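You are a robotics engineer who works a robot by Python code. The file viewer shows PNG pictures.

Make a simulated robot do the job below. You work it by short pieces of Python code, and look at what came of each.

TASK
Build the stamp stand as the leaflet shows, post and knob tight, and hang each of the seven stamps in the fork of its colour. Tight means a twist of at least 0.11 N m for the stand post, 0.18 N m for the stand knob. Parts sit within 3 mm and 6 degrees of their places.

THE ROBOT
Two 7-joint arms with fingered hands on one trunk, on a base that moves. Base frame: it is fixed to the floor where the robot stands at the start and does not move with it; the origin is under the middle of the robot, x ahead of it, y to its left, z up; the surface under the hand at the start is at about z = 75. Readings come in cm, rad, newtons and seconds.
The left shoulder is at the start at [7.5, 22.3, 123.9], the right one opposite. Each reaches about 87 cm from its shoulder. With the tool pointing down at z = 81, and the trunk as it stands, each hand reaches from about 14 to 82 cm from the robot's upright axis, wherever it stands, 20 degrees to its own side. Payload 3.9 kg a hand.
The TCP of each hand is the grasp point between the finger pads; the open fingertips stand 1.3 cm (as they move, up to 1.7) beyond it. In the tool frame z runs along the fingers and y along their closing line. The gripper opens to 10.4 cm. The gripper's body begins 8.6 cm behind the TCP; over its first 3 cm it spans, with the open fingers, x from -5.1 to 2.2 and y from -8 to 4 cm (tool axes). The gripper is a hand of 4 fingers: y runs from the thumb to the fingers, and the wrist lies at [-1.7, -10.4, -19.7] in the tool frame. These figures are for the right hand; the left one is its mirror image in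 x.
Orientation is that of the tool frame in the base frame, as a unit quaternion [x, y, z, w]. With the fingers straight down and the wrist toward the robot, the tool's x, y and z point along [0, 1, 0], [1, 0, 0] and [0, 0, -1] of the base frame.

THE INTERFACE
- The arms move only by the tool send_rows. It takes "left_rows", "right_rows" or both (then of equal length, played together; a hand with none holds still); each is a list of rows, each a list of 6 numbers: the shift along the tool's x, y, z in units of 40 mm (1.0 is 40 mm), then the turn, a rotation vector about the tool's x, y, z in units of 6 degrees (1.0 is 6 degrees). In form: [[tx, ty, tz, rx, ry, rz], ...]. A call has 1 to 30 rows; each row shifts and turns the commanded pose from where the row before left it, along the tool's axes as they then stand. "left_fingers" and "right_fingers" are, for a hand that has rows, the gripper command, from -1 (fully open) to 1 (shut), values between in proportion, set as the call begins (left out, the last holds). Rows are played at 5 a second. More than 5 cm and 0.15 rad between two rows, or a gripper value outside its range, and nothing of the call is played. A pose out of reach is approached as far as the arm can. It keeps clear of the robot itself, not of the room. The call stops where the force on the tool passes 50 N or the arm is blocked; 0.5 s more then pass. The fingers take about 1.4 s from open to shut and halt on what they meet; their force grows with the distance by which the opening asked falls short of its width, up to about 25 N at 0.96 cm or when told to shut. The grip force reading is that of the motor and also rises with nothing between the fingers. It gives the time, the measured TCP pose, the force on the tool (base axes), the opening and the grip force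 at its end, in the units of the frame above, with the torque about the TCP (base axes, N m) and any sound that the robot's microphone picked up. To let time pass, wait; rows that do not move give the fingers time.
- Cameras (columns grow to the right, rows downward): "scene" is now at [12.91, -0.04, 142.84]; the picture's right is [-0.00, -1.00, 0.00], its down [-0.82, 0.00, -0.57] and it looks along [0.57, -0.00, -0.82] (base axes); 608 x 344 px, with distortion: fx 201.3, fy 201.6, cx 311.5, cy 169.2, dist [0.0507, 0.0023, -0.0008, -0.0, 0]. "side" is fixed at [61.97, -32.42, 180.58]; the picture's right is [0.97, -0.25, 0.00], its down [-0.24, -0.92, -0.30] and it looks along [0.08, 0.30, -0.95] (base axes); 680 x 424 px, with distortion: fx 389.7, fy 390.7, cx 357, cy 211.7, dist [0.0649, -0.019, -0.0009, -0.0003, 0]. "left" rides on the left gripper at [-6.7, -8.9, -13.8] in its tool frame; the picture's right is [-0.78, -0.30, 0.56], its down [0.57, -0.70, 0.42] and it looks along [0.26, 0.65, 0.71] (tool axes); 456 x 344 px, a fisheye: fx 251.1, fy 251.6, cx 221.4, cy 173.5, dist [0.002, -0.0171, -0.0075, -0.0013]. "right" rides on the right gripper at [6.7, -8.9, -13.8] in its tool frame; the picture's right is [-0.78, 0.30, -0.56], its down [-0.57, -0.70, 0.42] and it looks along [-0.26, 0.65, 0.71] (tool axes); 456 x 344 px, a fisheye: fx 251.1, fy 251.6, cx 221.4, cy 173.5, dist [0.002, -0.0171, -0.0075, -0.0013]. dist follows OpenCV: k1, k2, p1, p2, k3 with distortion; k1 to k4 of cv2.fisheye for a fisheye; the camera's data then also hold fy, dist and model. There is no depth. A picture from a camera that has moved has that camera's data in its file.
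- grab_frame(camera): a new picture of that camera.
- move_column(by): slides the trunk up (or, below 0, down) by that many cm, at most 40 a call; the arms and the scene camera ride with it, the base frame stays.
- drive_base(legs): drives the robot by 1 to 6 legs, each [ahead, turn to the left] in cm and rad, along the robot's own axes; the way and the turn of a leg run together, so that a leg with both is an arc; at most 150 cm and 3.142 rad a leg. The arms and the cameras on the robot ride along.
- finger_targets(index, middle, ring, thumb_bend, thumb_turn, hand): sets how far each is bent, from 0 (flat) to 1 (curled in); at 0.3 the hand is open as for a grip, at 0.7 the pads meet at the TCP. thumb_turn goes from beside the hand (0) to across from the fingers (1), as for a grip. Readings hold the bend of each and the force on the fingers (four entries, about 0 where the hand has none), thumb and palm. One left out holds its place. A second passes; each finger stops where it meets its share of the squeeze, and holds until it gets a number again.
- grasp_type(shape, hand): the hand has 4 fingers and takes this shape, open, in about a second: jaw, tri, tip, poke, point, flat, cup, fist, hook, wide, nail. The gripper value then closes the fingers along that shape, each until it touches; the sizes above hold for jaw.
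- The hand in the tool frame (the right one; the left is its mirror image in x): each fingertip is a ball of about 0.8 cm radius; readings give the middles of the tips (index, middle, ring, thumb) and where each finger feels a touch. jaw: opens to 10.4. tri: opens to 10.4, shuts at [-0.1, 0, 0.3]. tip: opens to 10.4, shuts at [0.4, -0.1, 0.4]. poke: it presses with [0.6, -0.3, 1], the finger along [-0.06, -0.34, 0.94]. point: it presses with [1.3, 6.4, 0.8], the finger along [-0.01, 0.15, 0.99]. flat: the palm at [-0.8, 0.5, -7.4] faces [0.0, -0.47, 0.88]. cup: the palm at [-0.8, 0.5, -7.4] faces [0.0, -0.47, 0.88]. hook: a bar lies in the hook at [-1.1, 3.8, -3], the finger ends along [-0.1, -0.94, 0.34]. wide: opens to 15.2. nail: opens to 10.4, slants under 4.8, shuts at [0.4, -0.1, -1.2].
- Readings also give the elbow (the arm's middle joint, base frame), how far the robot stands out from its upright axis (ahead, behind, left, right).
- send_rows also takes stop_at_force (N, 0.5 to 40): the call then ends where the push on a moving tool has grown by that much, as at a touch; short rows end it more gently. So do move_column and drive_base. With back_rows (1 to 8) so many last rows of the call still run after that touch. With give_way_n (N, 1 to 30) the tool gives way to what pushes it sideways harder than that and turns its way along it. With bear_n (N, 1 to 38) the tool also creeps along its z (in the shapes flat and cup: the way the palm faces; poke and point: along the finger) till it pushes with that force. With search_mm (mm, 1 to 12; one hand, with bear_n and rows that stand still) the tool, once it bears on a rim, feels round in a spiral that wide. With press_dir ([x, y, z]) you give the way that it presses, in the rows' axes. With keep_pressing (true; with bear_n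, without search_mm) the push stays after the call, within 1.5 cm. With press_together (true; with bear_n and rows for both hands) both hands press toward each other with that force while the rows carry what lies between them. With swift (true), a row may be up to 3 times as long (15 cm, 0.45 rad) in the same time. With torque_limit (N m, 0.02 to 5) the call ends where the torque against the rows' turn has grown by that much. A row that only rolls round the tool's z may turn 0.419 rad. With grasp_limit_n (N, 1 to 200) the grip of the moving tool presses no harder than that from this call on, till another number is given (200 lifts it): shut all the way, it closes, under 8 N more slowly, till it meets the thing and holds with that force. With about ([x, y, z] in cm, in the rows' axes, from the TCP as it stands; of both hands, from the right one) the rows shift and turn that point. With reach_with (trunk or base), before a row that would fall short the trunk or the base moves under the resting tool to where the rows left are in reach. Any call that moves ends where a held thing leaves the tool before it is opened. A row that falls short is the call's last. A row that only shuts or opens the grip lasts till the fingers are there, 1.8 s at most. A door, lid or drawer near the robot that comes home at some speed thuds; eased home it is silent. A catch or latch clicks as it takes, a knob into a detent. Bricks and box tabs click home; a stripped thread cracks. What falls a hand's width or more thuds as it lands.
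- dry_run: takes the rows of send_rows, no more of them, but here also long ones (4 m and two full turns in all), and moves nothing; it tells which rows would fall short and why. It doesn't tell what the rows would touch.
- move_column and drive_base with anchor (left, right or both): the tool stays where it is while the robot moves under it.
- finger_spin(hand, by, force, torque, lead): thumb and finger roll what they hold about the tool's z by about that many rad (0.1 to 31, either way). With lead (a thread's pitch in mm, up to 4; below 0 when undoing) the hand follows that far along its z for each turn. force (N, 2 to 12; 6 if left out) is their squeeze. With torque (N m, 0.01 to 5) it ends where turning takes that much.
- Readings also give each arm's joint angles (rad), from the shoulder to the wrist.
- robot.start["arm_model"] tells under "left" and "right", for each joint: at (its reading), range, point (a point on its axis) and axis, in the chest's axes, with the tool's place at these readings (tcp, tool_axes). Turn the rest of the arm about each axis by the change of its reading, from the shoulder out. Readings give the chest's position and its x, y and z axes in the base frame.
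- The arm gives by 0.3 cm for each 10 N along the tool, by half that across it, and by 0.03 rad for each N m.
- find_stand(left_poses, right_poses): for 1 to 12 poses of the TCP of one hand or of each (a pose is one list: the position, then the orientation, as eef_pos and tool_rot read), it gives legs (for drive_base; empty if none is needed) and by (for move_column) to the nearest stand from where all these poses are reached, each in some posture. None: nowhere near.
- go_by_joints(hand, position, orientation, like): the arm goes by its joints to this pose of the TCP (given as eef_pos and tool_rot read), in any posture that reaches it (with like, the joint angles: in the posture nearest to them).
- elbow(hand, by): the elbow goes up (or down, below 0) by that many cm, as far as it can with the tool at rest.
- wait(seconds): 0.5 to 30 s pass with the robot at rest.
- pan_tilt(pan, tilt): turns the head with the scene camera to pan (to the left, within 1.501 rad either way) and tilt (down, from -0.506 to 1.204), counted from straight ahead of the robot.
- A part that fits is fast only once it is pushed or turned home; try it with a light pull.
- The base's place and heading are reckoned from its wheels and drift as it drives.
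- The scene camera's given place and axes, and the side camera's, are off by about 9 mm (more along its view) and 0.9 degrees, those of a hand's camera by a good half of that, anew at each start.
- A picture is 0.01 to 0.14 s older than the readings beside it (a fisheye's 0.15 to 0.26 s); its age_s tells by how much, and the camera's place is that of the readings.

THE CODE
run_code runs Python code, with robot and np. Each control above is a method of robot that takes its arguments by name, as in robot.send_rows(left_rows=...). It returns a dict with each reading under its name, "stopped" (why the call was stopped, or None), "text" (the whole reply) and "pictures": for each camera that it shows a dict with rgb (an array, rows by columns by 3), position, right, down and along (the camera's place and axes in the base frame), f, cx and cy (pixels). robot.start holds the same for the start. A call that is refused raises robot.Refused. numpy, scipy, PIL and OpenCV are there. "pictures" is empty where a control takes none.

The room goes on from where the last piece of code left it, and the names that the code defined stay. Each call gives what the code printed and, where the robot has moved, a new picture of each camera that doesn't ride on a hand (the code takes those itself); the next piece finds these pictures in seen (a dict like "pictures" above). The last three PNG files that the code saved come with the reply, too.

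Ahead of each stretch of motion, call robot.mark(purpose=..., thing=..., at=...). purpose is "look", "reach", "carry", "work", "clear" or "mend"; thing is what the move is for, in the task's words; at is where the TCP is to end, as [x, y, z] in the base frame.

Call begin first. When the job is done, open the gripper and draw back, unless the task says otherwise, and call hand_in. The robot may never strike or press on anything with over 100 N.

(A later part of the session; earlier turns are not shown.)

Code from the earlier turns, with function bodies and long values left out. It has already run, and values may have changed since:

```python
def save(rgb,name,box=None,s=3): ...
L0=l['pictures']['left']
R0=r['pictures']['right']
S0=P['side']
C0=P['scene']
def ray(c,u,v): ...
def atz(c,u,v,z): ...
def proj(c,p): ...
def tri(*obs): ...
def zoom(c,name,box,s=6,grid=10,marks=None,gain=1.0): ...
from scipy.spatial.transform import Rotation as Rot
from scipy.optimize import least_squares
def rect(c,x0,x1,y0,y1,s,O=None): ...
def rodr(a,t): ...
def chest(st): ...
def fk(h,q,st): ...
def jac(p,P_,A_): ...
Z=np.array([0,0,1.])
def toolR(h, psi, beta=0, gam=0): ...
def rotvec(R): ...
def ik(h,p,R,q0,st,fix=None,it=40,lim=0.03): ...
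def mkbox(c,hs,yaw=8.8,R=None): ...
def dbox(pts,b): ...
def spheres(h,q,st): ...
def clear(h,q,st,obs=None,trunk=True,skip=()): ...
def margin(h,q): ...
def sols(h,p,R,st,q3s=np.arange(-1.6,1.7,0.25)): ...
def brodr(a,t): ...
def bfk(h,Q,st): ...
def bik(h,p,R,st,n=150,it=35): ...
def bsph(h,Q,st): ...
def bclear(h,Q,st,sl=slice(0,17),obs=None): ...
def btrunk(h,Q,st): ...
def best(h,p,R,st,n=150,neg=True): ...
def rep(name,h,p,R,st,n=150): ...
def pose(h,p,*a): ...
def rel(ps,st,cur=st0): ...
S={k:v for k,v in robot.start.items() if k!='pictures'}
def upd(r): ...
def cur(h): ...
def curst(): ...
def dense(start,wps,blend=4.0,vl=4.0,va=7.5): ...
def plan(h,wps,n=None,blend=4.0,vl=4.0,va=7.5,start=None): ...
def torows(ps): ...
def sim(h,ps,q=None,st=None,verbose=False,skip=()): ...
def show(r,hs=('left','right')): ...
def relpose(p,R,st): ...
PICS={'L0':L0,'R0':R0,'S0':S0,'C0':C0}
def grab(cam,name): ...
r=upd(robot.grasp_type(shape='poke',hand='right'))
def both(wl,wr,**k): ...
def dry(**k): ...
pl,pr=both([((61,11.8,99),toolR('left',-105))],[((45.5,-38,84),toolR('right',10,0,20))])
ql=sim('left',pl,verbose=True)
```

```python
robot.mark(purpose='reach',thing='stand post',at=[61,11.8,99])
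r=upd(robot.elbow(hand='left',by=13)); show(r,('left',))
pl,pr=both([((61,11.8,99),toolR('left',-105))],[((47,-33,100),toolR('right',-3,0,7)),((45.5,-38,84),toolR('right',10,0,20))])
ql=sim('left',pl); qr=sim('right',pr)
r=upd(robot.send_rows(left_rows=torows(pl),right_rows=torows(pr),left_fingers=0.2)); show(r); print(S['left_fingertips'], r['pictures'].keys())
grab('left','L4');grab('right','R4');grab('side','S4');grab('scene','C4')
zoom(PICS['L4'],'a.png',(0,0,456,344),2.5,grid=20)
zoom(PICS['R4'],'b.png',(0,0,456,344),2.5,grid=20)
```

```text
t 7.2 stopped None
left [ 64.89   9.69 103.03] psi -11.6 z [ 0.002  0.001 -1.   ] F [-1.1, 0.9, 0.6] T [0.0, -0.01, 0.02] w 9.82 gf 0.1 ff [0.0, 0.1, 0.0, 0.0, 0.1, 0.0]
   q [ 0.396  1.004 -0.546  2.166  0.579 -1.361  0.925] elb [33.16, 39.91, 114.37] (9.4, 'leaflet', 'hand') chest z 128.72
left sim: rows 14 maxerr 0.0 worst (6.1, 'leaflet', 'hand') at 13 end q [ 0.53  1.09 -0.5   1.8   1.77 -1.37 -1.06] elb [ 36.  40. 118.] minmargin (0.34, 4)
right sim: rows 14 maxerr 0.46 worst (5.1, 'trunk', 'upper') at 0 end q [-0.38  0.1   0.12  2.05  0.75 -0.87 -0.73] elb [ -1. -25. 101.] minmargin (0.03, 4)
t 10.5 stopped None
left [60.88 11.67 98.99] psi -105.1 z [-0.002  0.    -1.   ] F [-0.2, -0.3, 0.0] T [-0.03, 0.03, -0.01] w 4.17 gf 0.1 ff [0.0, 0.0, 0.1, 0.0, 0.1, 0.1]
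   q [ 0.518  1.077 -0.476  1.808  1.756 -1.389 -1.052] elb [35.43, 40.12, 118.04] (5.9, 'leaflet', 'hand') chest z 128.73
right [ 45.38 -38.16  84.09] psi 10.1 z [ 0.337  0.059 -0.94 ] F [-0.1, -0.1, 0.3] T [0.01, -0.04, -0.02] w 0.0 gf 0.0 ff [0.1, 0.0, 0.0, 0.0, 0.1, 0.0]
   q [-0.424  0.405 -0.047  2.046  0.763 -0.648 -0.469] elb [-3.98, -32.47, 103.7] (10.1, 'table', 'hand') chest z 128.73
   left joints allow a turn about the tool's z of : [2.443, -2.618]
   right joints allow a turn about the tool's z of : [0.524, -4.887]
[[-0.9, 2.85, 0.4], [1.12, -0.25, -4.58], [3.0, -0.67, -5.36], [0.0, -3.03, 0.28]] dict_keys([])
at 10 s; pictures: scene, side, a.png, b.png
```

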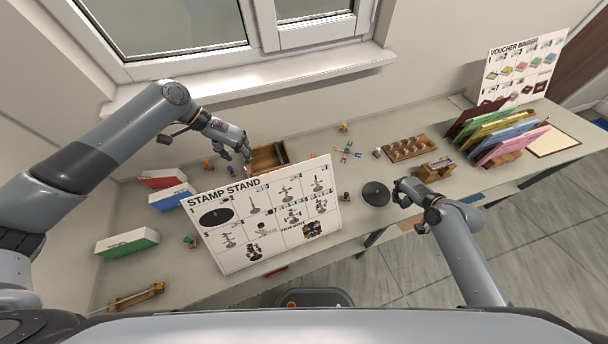

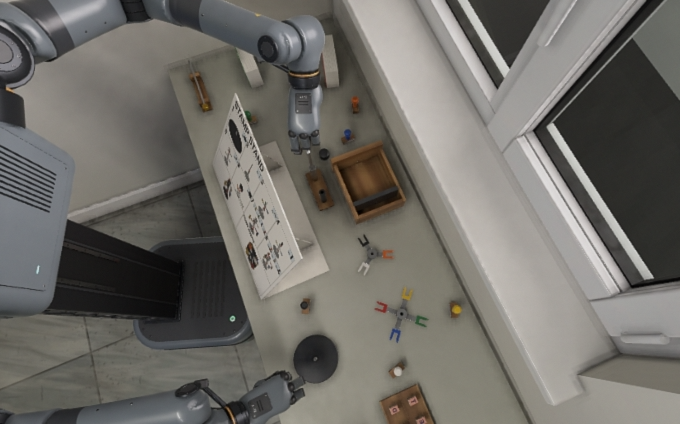

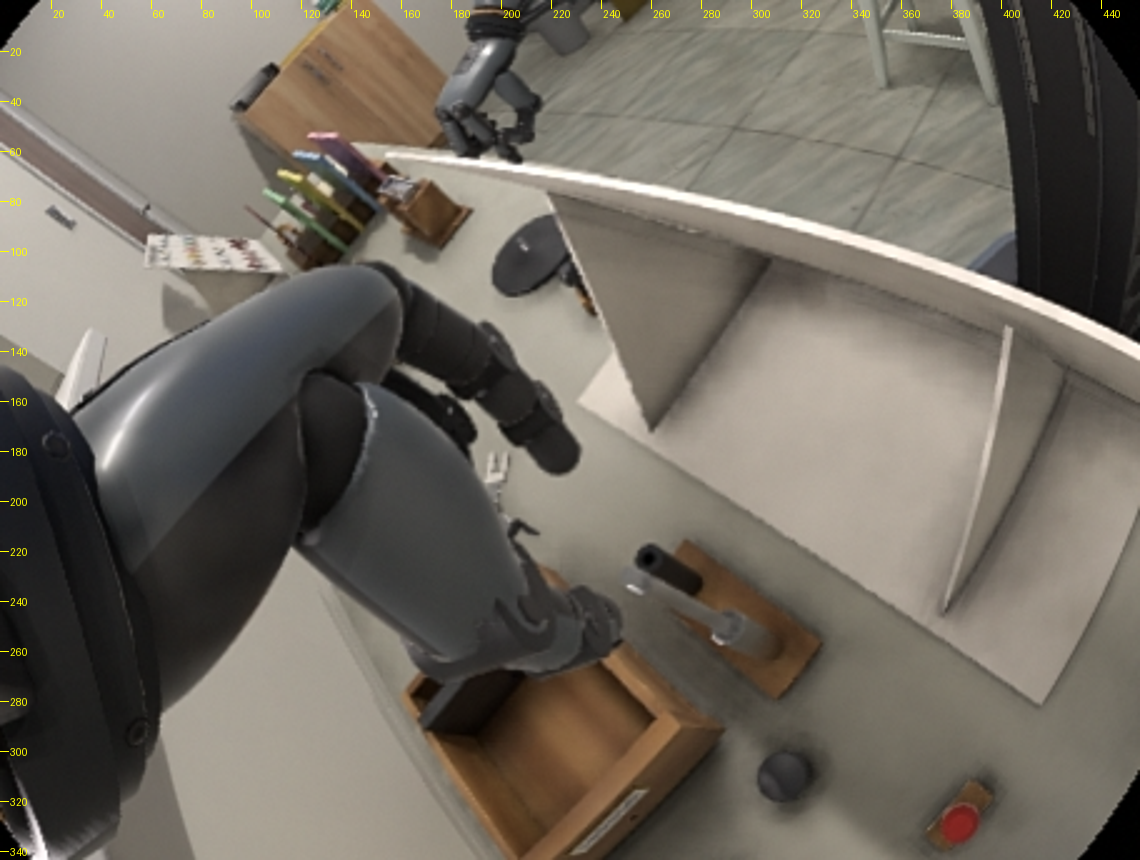

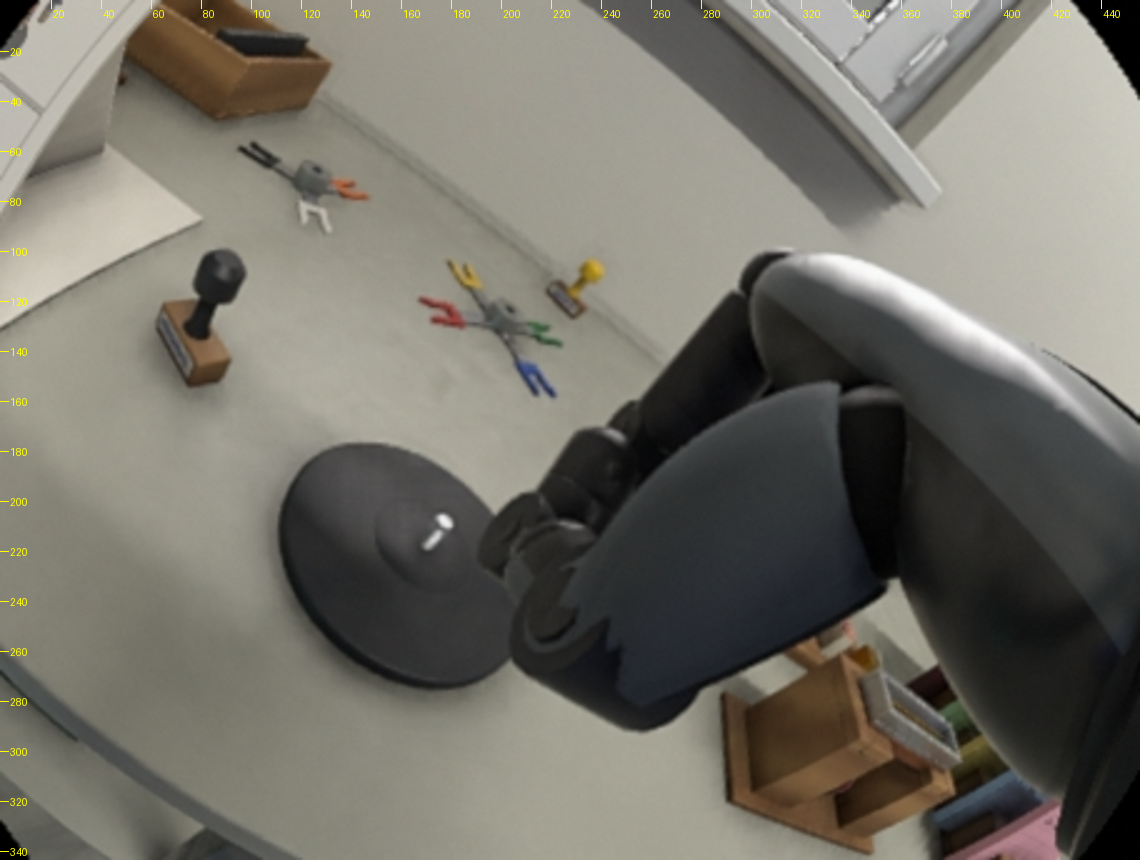

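```python
zoom(PICS['L4'],'a.png',(220,200,400,344),6.5,gain=1.3)
zoom(PICS['R4'],'b.png',(50,40,250,240),5.7,gain=1.3)
zoom(PICS['L3'],'c.png',(215,160,395,315),6.5,gain=1.3)
```

```text
at 10 s; pictures: a.png, b.png, c.png
```

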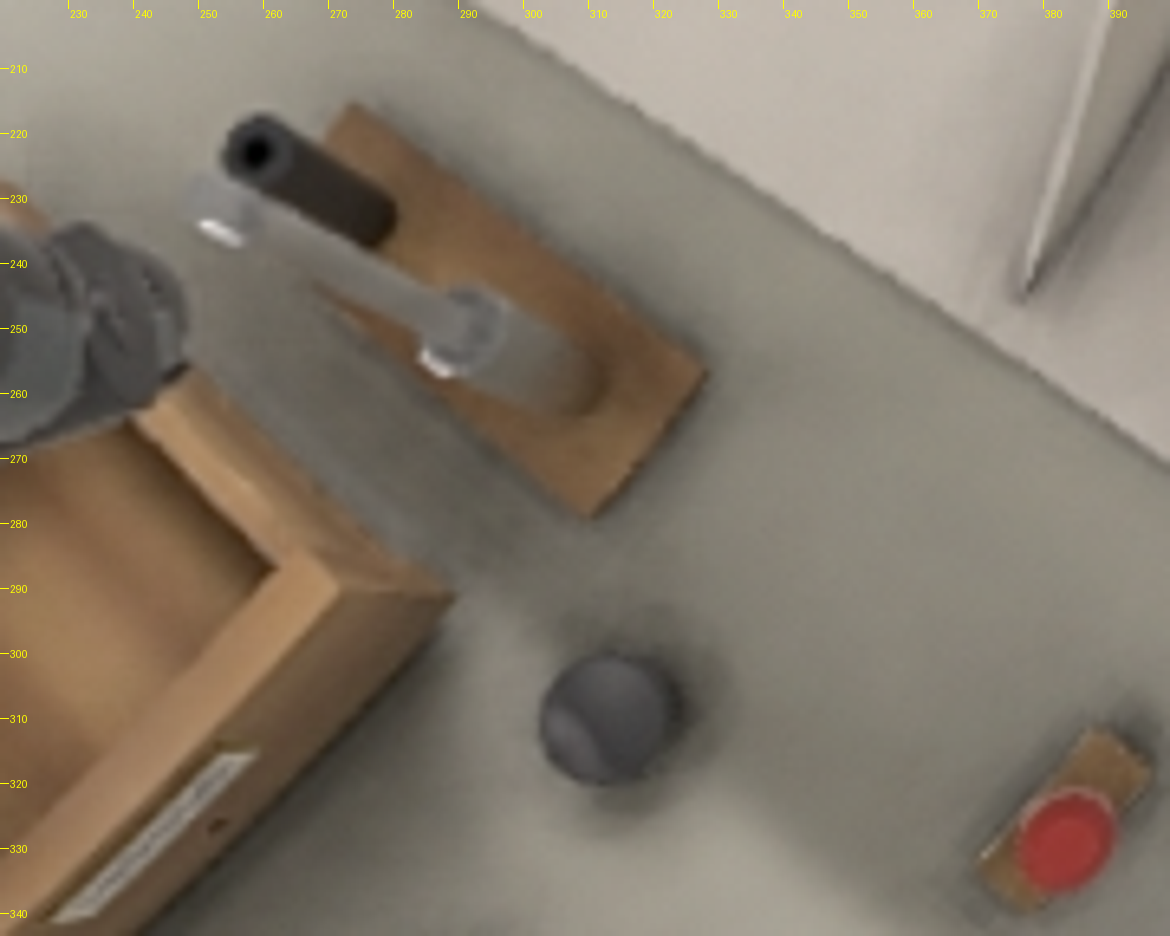

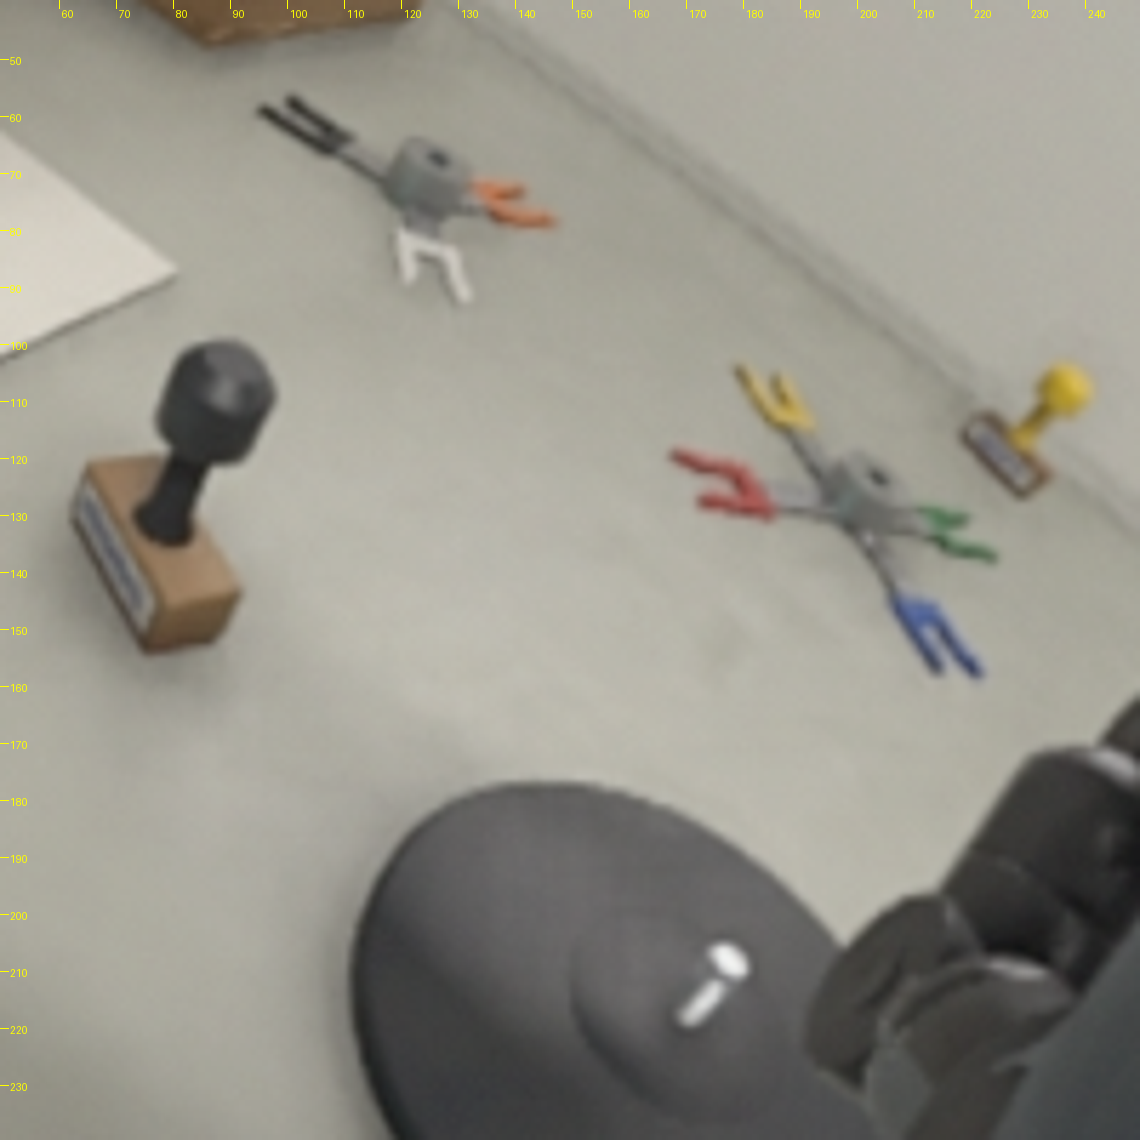

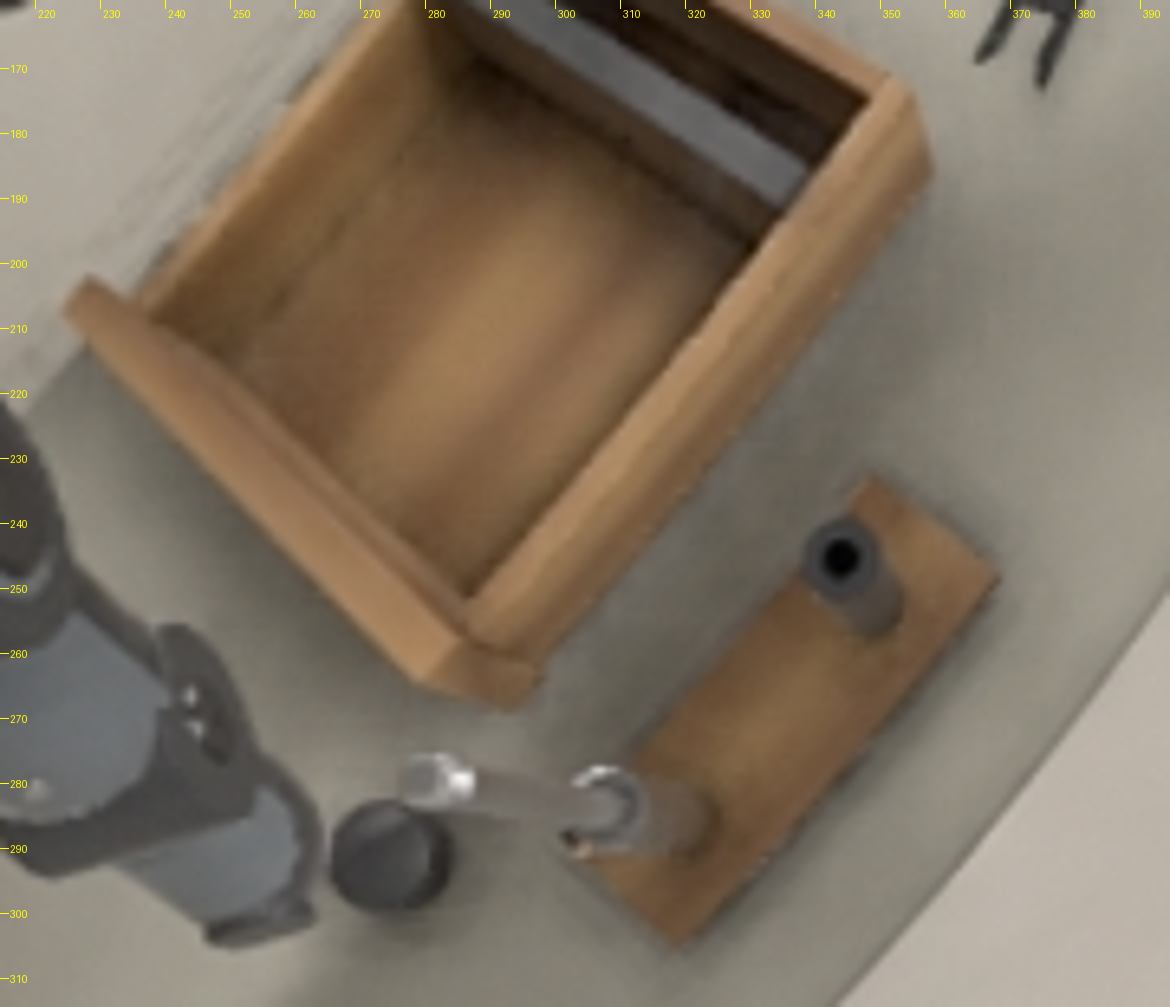

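```python
zoom(PICS['L3'],'a.png',(330,25,456,185),7,gain=1.1)
zoom(PICS['R3'],'b.png',(60,40,230,260),5.2,gain=1.1)
zoom(PICS['C4'],'c.png',(180,110,400,255),5.4,gain=1.1)
```

```text
at 10 s; pictures: a.png, b.png, c.png
```

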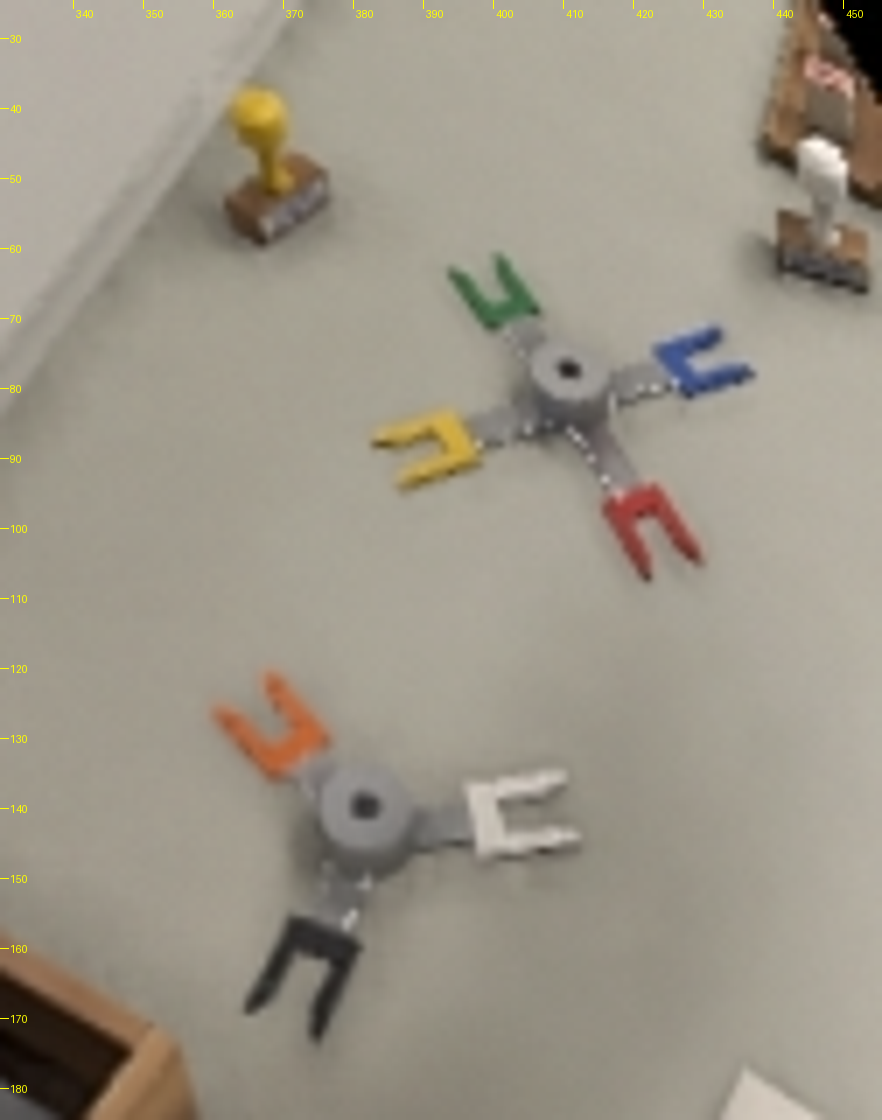

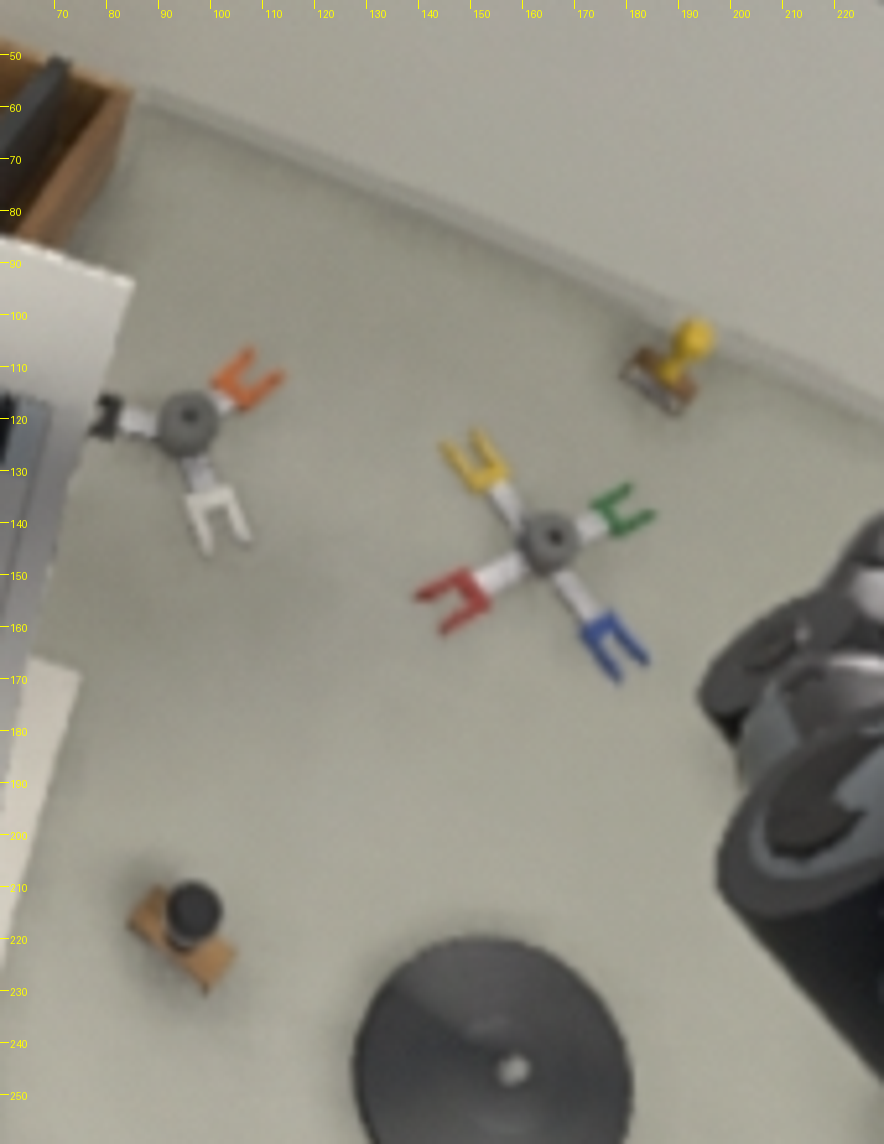

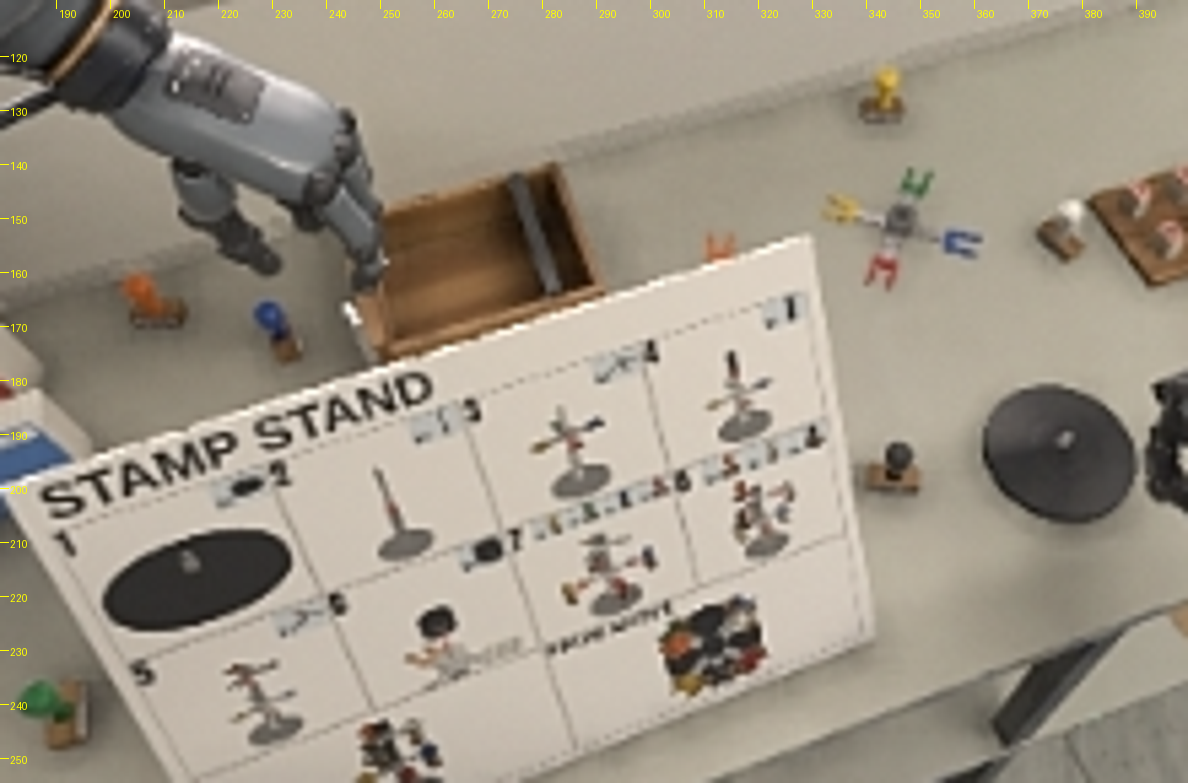

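```python
OBS=[]  # (pic,name,u,v,sigma)
def add(pic,box,s,sig=0.6,**k):
    for n,xy in k.items():
        xy=np.array(xy,float).reshape(-1,2).mean(0)
        OBS.append((pic,n,box[0]+xy[0]/s-(0.5 if s!=1 else 0),box[1]+xy[1]/s-(0.5 if s!=1 else 0),sig))
add('L4',(220,200),6.5,sleeve=(257,152),post=(222,208),shoulder=(462,330),bA=(352,103),bB=(707,370),bC=(588,516),dT=(338,590),dB=(455,597),dI=(278,568),knob=(605,720),red=(1066,843))
add('L3',(215,160),6.5,sleeve=(842,556),post=(432,781),shoulder=(603,808),bA=(999,577),bB=(678,945),bD=(872,475),dT=(415,682),dF=(62,312),dB=(515,712),dI=(468,598),knob=(385,858))
add('L3',(330,25),7,yellow=(260,115),s4=(569,370),s3=(366,806),white=(822,165),foot=(746,1068),fk=[(249,1008),(317,1035)],fw=[(565,777),(578,838)],fo=[(217,711),(273,677)],fy=[(375,442),(402,486)],fg=[(452,271),(500,258)],fb=[(717,332),(751,374)],fr=[(647,577),(700,561)])
add('R4',(50,40),5.7,s3=(437,157),s4=(877,474),yellow=(1065,389),black=(217,402),stud=(729,961),foot=(178,268),fk=[(262,110),(290,100)],fw=[(410,280),(467,298)],fo=[(522,191),(553,221)],fy=[(740,370),(778,378)],fr=[(673,455),(700,501)],fg=[(966,518),(994,557)],fb=[(938,670),(979,675)])
add('R3',(60,40),5.2,s3=(190,416),s4=(555,537),yellow=(694,337),black=(194,913),stud=(515,1069),foot=(81,676),leafR=(134,283),fw=[(208,552),(248,540)],fo=[(251,351),(283,375)],fy=[(443,445),(478,432)],fr=[(418,597),(442,632)],fg=[(631,487),(653,515)],fb=[(619,680),(648,662)])
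add('C4',(180,110),5.4,yellow=(886,81),s4=(904,214),stud=(1067,437),black=(899,456),white=(1072,212),blue=(269,315),orange=(138,289),green=(39,698),post=(350,311),leafR=(808,236))
add('S4',(270,220),5,s4=(658,469),s3=(511,169),yellow=(934,447),black=(172,426),white=(640,757),stud=(227,694),foot=(297,251),leafR=(163,192),fk=[(442,91),(471,75)],fo=[(617,157),(618,189)],fw=[(442,260),(473,275)],fy=[(676,335),(712,346)],fr=[(535,411),(524,444)],fg=[(792,498),(783,531)],fb=[(602,600),(638,611)])
add('S4',(220,20),5,post=(442,659),sleeve=(511,859),knob=(521,669),blue=(637,563),orange=(675,399),red=(382,526),bB=(430,772),bA=(503,950),bD=(570,925),dT=(555,695),dF=(810,603))
add('L0',(180,60),5,post=(687,304),shoulder=(793,550),sleeve=(980,402),knob=(593,678),blue=(375,523),orange=(121,588),red=(383,961),dT=(652,480),dF=(386,241),dB=(703,576),bC=(743,675))
add('L0',(370,0),9,s4=(616,284),s3=(375,636),fk=[(234,839),(315,880)],fw=[(608,663),(623,736)],fo=[(202,545),(269,518)],fy=[(397,321),(426,365)],fg=[(490,187),(545,188)],fr=[(702,501),(758,498)])
add('R0',(130,130),7,black=(207,701),stud=(591,974),fy=[(550,112),(591,103)],fr=[(506,307),(531,365)],fb=[(747,465),(783,446)])
add('R0',(0,0),1,leafR=(199.5,104))
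add('L4',(0,0),2.5,0.9,foot=(579,400),stud=(522,244))
EPOCH={'L0':0,'R0':0,'C0':0,'L1':0,'R1':0,'C1':0}
CAL={k:np.zeros(6) for k in('left','right','scene','side')}; ODO={0:np.zeros(3)}; PC={}
def corr(c,cal=None,odo=None,pc=None):
    cal=CAL[c['cam']] if cal is None else cal
    if pc is not None: cal=cal+pc
    M=np.stack([c['right'],c['down'],c['along']],1); U,_,Vt=np.linalg.svd(M); M=U@Vt
    p=np.array(c['position'])+M@cal[:3]; M=M@Rot.from_rotvec(cal[3:]).as_matrix()
    if odo is not None:
        Rz=rodr(Z,odo[2]); p=Rz@p+np.r_[odo[:2],0]; M=Rz@M
    d=dict(c); d.update(position=p,right=M[:,0],down=M[:,1],along=M[:,2]); return d
PT={}
def bundle(verbose=True):
    pics=sorted({o[0] for o in OBS}); names=sorted({o[1] for o in OBS})
    names=[n for n in names if sum(o[1]==n for o in OBS)>=2]
    for n in names:
        if n not in PT: PT[n]=tri(*[(corr(PICS[o[0]]),o[2],o[3]) for o in OBS if o[1]==n])[0]
    cams=['left','right','scene','side']; eps=sorted(ODO)
    x0=np.r_[np.concatenate([CAL[c] for c in cams]),np.concatenate([ODO[e] for e in eps]),np.zeros(6*len(pics)),np.concatenate([PT[n] for n in names])]
    i1=24;i2=i1+3*len(eps);i3=i2+6*len(pics)
    by={p:[o for o in OBS if o[0]==p and o[1] in names] for p in pics}
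    idx={p:[names.index(o[1]) for o in by[p]] for p in pics}; uv={p:np.array([o[2:5] for o in by[p]]) for p in pics}
    def res(x,parts=False):
        X=x[i3:].reshape(-1,3); out=[]
        for j,p in enumerate(pics):
            if not by[p]: continue
            c=PICS[p]; k=cams.index(c['cam']); e=EPOCH.get(p)
            cc=corr(c,x[6*k:6*k+6],None if e is None else x[i1+3*eps.index(e):i1+3*eps.index(e)+3],x[i2+6*j:i2+6*j+6])
            out.append(((np.atleast_2d(proj(cc,X[idx[p]]))-uv[p][:,:2])/uv[p][:,2:]).ravel())
        if parts: return out
        sg=np.r_[[.35]*3,[.006]*3,[.35]*3,[.006]*3,[.6,.6,.9],[.011]*3,[.6,.6,.9],[.011]*3]
        out+=[x[:24]/sg,x[i1:i2]/np.tile([.4,.4,.008],len(eps)),x[i2:i3]/np.tile([.04]*3+[.0015]*3,len(pics))]
        return np.concatenate(out)
    s=least_squares(res,x0,loss='soft_l1',f_scale=2.0,x_scale='jac',max_nfev=15); x=s.x
    for k,c in enumerate(cams): CAL[c]=x[6*k:6*k+6]
    for k,e in enumerate(eps): ODO[e]=x[i1+3*k:i1+3*k+3]
    for j,p in enumerate(pics): PC[p]=x[i2+6*j:i2+6*j+6]
    cov=np.linalg.inv(s.jac.T@s.jac); sd=np.sqrt(np.diag(cov))
    for k,n in enumerate(names): PT[n]=x[i3+3*k:i3+3*k+3]
    if verbose:
        for k,c in enumerate(cams): print(c,CAL[c][:3].round(2),np.degrees(CAL[c][3:]).round(2),sd[6*k:6*k+3].round(2))
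        print('odo',ODO)
        for p,o in zip([p for p in pics if by[p]],res(x,True)):
            o=o.reshape(-1,2); nn=np.linalg.norm(o,axis=1); print(p,'rms',np.sqrt((o**2).mean()).round(2),[(by[p][i][1],o[i].round(1).tolist()) for i in np.where(nn>2.2)[0]])
        for k,n in enumerate(names): print(n,PT[n].round(2),sd[i3+3*k:i3+3*k+3].round(2))
bundle()
```

```text
left [-0.31  0.68 -0.7 ] [ 0.02 -0.17  0.06] [0.17 0.17 0.24]
right [-0.27  0.27  1.15] [-0.4   0.06  0.06] [0.24 0.24 0.28]
scene [-0.21 -0.21 -0.92] [ 0.09 -0.33  0.8 ] [0.38 0.39 0.44]
side [-0.07  0.21  0.16] [-0.61  0.11  0.25] [0.45 0.4  0.5 ]
odo {0: array([-0.01751885, -0.07526659, -0.00078523])}
C4 rms 0.28 []
L0 rms 0.54 []
L3 rms 0.44 []
L4 rms 0.6 []
R0 rms 0.59 []
R3 rms 0.36 []
R4 rms 0.46 []
S4 rms 0.41 []
bA [60.14  1.85 75.73] [0.11 0.12 0.37]
bB [58.59 13.59 75.44] [0.1 0.1 0.4]
bC [62.82 14.07 75.3 ] [0.15 0.11 0.52]
bD [64.34  2.37 75.88] [0.15 0.13 0.52]
black [ 50.76 -22.69  79.14] [0.17 0.17 0.26]
blue [73.16 21.34 79.55] [0.22 0.15 0.41]
dB [66.43 13.29 75.45] [0.13 0.1  0.42]
dF [81.61 15.27 81.93] [0.21 0.14 0.35]
dI [67.75 11.47 80.72] [0.13 0.1  0.39]
dT [66.48 13.27 82.13] [0.1  0.09 0.34]
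fb [ 70.45 -36.71  75.1 ] [0.21 0.22 0.28]
fg [ 79.99 -34.69  75.17] [0.22 0.23 0.29]
fk [69.42 -8.24 75.11] [0.14 0.14 0.29]
fo [ 76.63 -15.38  75.21] [0.16 0.17 0.28]
foot [ 58.66 -15.14  75.32] [0.14 0.16 0.27]
fr [ 68.37 -27.12  75.14] [0.17 0.19 0.27]
fw [ 66.81 -18.12  75.28] [0.15 0.17 0.27]
fy [ 77.98 -25.16  75.16] [0.19 0.2  0.28]
knob [65.35 18.17 76.27] [0.11 0.1  0.39]
leafR [ 54.75 -15.7  101.33] [0.17 0.15 0.3 ]
orange [78.   31.19 79.52] [0.26 0.23 0.43]
post [61.11 11.44 93.67] [0.07 0.08 0.29]
red [59.66 27.41 79.33] [0.12 0.16 0.46]
s3 [ 70.94 -13.89  76.64] [0.15 0.16 0.28]
s4 [ 74.1  -30.85  76.71] [0.19 0.21 0.28]
shoulder [61.06 11.49 83.57] [0.09 0.09 0.33]
sleeve [61.94  4.51 82.1 ] [0.09 0.1  0.31]
stud [ 50.43 -35.57  77.68] [0.21 0.2  0.26]
white [ 69.11 -43.29  79.53] [0.23 0.28 0.35]
yellow [ 87.4  -33.34  79.52] [0.23 0.24 0.29]
at 10 s; pictures: none, as the robot has not moved
```

```python
def cc(name): return corr(PICS[name],odo=ODO.get(EPOCH.get(name)),pc=PC.get(name))
def circ3(c,r,n=(0,0,1),k=40):
    n=np.array(n,float);n/=np.linalg.norm(n); a=np.cross(n,[1,0.1,0.05]);a/=np.linalg.norm(a);b=np.cross(n,a)
    t=np.linspace(0,2*np.pi,k,endpoint=False); return np.array(c)+r*(np.cos(t)[:,None]*a+np.sin(t)[:,None]*b)
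def ball(c,p,r): return proj(c,circ3(p,r,np.array(p)-c['position'],24))
def tipmarks(name):
    c=cc(name); p,R=c['tool']; return np.vstack([ball(c,p+R@t,0.8) for t in c['tips']])
zoom(PICS['L4'],'a.png',(180,150,280,280),8,marks=tipmarks('L4'),gain=1.6)
zoom(PICS['L3'],'b.png',(170,120,290,320),5.5,marks=tipmarks('L3'),gain=1.6)
zoom(PICS['R2'],'c.png',(160,120,300,335),5.5,marks=tipmarks('R2'),gain=1.6)
```

```text
at 10 s; pictures: a.png, b.png, c.png
```

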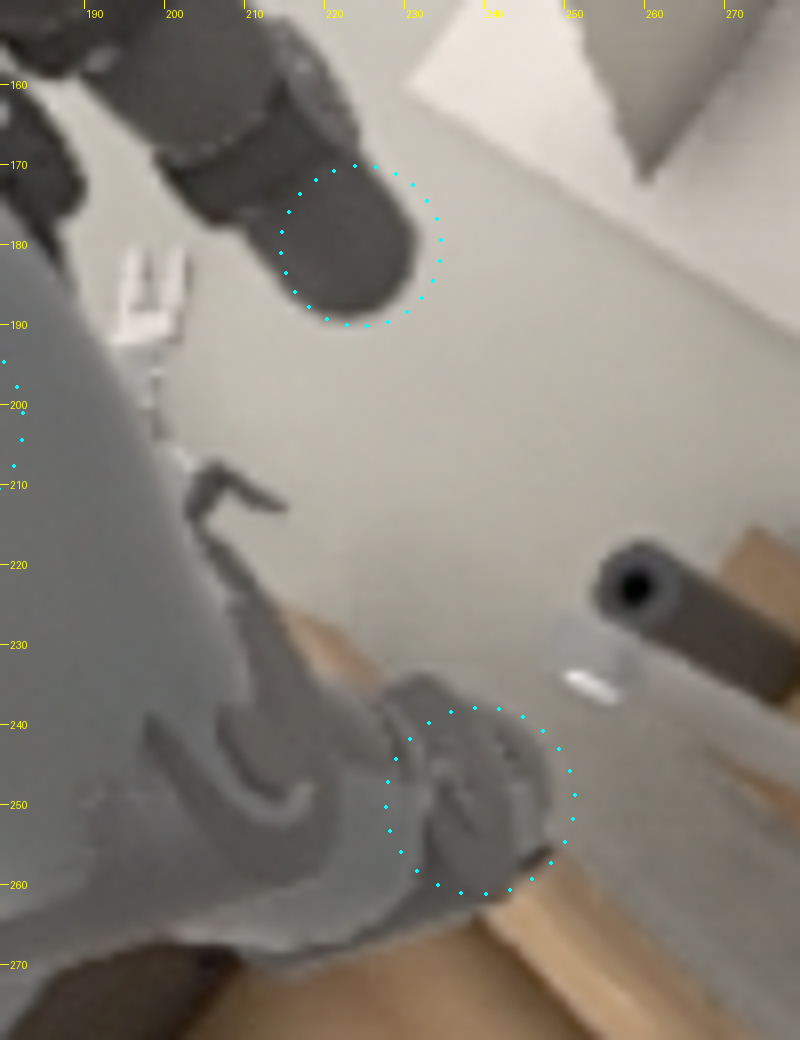

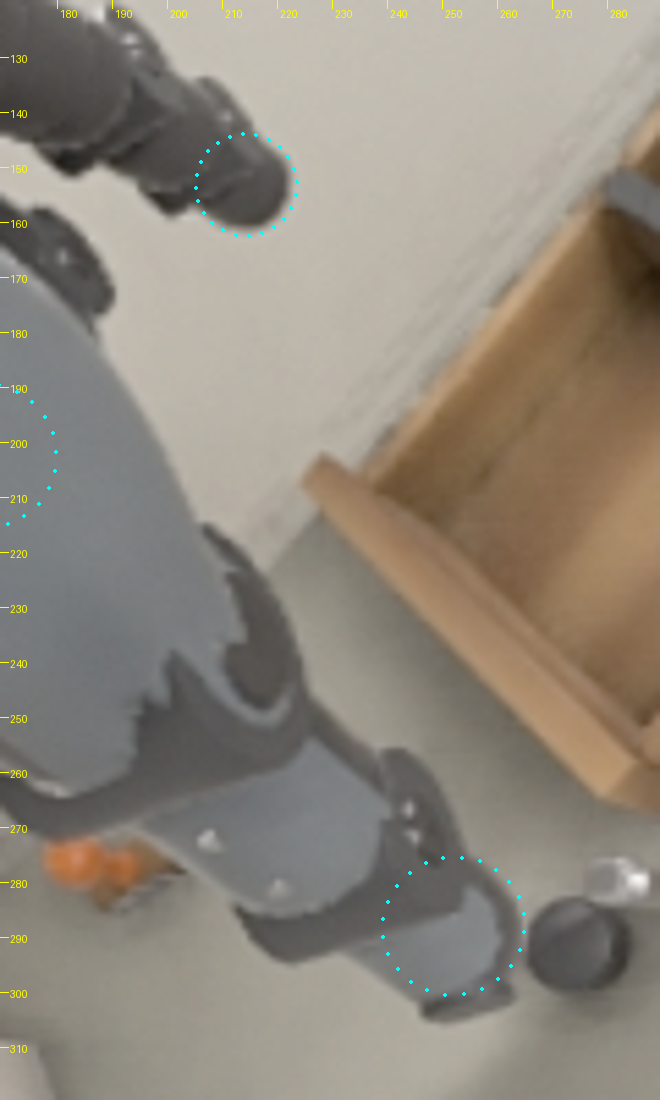

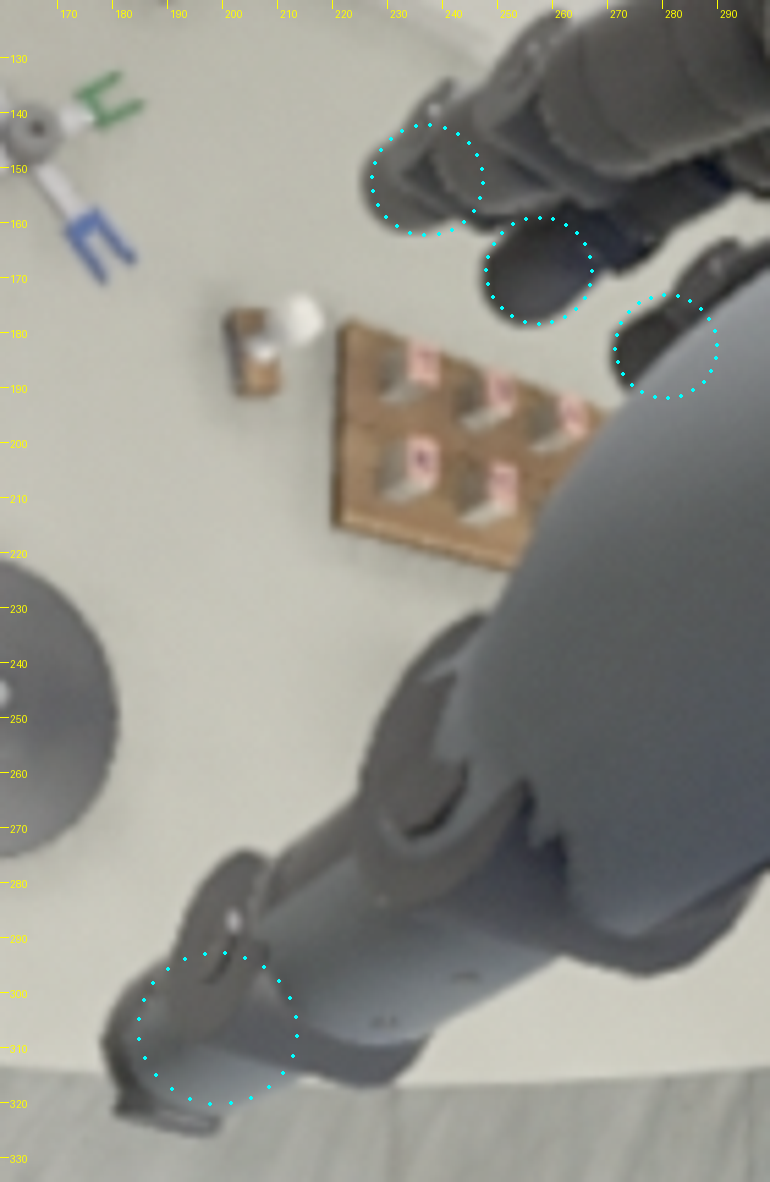

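```python
TIPO=[('L4',0,222.6,179.9),('L3',0,213.3,152.6),('R2',0,234.8,152.5),('R2',1,256.2,169.6),('R2',2,280,183.5)]
ZPRI={}  # name: (z, sigma)
def bundle(verbose=True,only=None):
    pics=sorted({o[0] for o in OBS}); names=sorted({o[1] for o in OBS})
    names=[n for n in names if sum(o[1]==n for o in OBS)>=2]
    for n in names:
        if n not in PT: PT[n]=tri(*[(cc(o[0]),o[2],o[3]) for o in OBS if o[1]==n])[0]
    cams=['left','right','scene','side']; eps=sorted(ODO)
    x0=np.r_[np.concatenate([CAL[c] for c in cams]),np.concatenate([ODO[e] for e in eps]),np.concatenate([PC.get(p,np.zeros(6)) for p in pics]),np.concatenate([PT[n] for n in names])]
    i1=24;i2=i1+3*len(eps);i3=i2+6*len(pics)
    by={p:[o for o in OBS if o[0]==p and o[1] in names] for p in pics}
    idx={p:[names.index(o[1]) for o in by[p]] for p in pics}; uv={p:np.array([o[2:5] for o in by[p]]) for p in pics}
    def res(x,parts=False):
        X=x[i3:].reshape(-1,3); out=[]
        for j,p in enumerate(pics):
            if not by[p]: continue
            c=PICS[p]; k=cams.index(c['cam']); e=EPOCH.get(p)
            c2=corr(c,x[6*k:6*k+6],None if e is None else x[i1+3*eps.index(e):i1+3*eps.index(e)+3],x[i2+6*j:i2+6*j+6])
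            out.append(((np.atleast_2d(proj(c2,X[idx[p]]))-uv[p][:,:2])/uv[p][:,2:]).ravel())
        if parts: return out
        for p,i,u,v in TIPO:
            c=PICS[p]; k=cams.index(c['cam']); c2=corr(c,x[6*k:6*k+6]); out.append((proj(c2,c['tool'][0]+c['tool'][1]@c['tips'][i])-[u,v])/1.2)
        for n,(z,s_) in ZPRI.items():
            if n in names: out.append([(X[names.index(n)][2]-z)/s_])
        sg=np.r_[[.45]*3,[.006]*3,[.45]*3,[.006]*3,[.6,.6,.9],[.011]*3,[.6,.6,.9],[.011]*3]
        out+=[x[:24]/sg,x[i1:i2]/np.tile([.4,.4,.008],len(eps)),x[i2:i3]/np.tile([.05]*3+[.0015]*3,len(pics))]
        return np.concatenate(out)
    s=least_squares(res,x0,loss='soft_l1',f_scale=2.0,x_scale='jac',max_nfev=8); x=s.x
    for k,c in enumerate(cams): CAL[c]=x[6*k:6*k+6]
    for k,e in enumerate(eps): ODO[e]=x[i1+3*k:i1+3*k+3]
    for j,p in enumerate(pics): PC[p]=x[i2+6*j:i2+6*j+6]
    cov=np.linalg.inv(s.jac.T@s.jac); sd=np.sqrt(np.diag(cov))
    for k,n in enumerate(names): PT[n]=x[i3+3*k:i3+3*k+3]
    if verbose:
        for k,c in enumerate(cams): print(c,CAL[c][:3].round(2),np.degrees(CAL[c][3:]).round(2),sd[6*k:6*k+3].round(2))
        print('odo',{e:v.round(3) for e,v in ODO.items()})
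        print([(p,float(np.sqrt((o**2).mean()).round(2)),[(by[p][i][1],o.reshape(-1,2)[i].round(1).tolist()) for i in np.where(np.linalg.norm(o.reshape(-1,2),axis=1)>2.2)[0]]) for p,o in zip([p for p in pics if by[p]],res(x,True))])
        for k,n in enumerate(names):
            if only is None or n in only: print(n,PT[n].round(2),sd[i3+3*k:i3+3*k+3].round(2))
bundle(only=['post','shoulder','sleeve','knob','stud','bA','bB','bC','foot','fr','s4','s3','black','red'])
PIN={'left':np.array([-0.38,-0.09,0.34]),'right':np.array([0.38,-0.09,0.34])}
def tcp_for(h,pt,R,off=None): return np.array(pt,float)-R@(PIN[h] if off is None else np.array(off,float))
def go(h,wps,fingers=None,n=None,blend=4.0,vl=4.0,va=7.5,check=True,minclear=0.8,skip=(),**k):
    ps=plan(h,wps,n=n,blend=blend,vl=vl,va=va)
    if check:
        q=np.array(S[h+'_joint angles'],float); st=curst(); w=(99,)
        for p,R in ps[1:]:
            q,e=ik(h,p,R,q,st); c=clear(h,q,st,skip=skip); w=min(w,c)
            if e>1.0: raise Exception('ik err %s %s %s'%(e,p,q))
        print('clear',w)
        if w[0]<minclear: raise Exception('too close')
    rows=torows(ps); kw={h+'_rows':rows}; kw.update(k)
    if fingers is not None: kw[h+'_fingers']=fingers
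    if len(rows)>30: raise Exception('too many rows %d'%len(rows))
    r=upd(robot.send_rows(**kw)); show(r,(h,)); return r
Rg=toolR('left',-105); g=np.r_[(PT['post'][:2]*0.75+PT['shoulder'][:2]*0.25),PT['post'][2]-2.3]
t=tcp_for('left',g,Rg); print(t)
robot.mark(purpose='reach',thing='stand post',at=t.tolist())
go('left',[(t+[0,0,5],Rg),(t,Rg)],fingers=0.5,vl=2.0,blend=1)
print(S['left_fingertips'])
grab('left','L5'); c=cc('L5')
zoom(c,'a.png',(180,150,340,280),7,marks=np.vstack([tipmarks('L5'),proj(c,[PT['post'],PT['shoulder'],g,PT['sleeve']])]),gain=1.5)
```

```text
left [-0.22  0.73 -0.68] [ 0.05 -0.23 -0.05] [0.09 0.09 0.13]
right [-0.13  0.24  1.23] [-0.38 -0.04 -0.06] [0.1 0.1 0.2]
scene [-0.13 -0.25 -0.89] [ 0.08 -0.36  0.66] [0.37 0.38 0.31]
side [-0.02  0.22  0.21] [-0.62  0.1   0.15] [0.44 0.39 0.29]
odo {0: array([-0.06 , -0.088, -0.   ])}
[('C4', 0.3, []), ('L0', 0.54, []), ('L3', 0.44, []), ('L4', 0.62, []), ('R0', 0.59, []), ('R3', 0.35, []), ('R4', 0.46, []), ('S4', 0.41, [])]
bA [60.14  1.8  75.65] [0.1  0.11 0.29]
bB [58.57 13.55 75.33] [0.1  0.1  0.32]
bC [62.79 14.04 75.2 ] [0.15 0.11 0.46]
black [ 50.81 -22.77  79.17] [0.15 0.12 0.14]
foot [ 58.69 -15.19  75.31] [0.13 0.12 0.15]
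fr [ 68.42 -27.15  75.13] [0.17 0.12 0.16]
knob [65.33 18.14 76.16] [0.11 0.1  0.3 ]
post [61.1  11.42 93.55] [0.07 0.08 0.15]
red [59.62 27.39 79.2 ] [0.12 0.16 0.38]
s3 [ 70.97 -13.91  76.61] [0.14 0.12 0.17]
s4 [ 74.16 -30.87  76.71] [0.19 0.13 0.17]
shoulder [61.05 11.45 83.45] [0.09 0.08 0.23]
sleeve [61.94  4.47 82.  ] [0.09 0.1  0.21]
stud [ 50.5  -35.64  77.72] [0.18 0.11 0.15]
[61.4289767  11.23915044 91.59499964]
clear (5.6, 'leaflet', 'hand')
t 12.0 stopped None
left [61.55 11.16 91.61] psi -104.9 z [-0.    -0.002 -1.   ] F [0.0, -0.4, 0.1] T [0.01, 0.0, 0.07] w 2.61 gf 0.0 ff [0.0, 0.0, 0.0, 0.0, 0.0, 0.0]
   q [ 0.492  0.969 -0.564  1.674  1.662 -1.316 -1.162] elb [35.08, 38.44, 114.95] (5.7, 'leaflet', 'hand') chest z 128.73
   left joints allow a turn about the tool's z of : [2.269, -3.316]
[[-0.86, 1.92, 0.45], [1.12, -0.25, -4.58], [3.0, -0.67, -5.36], [0.02, -2.08, 0.17]]
at 12 s; pictures: scene, side, a.png
```

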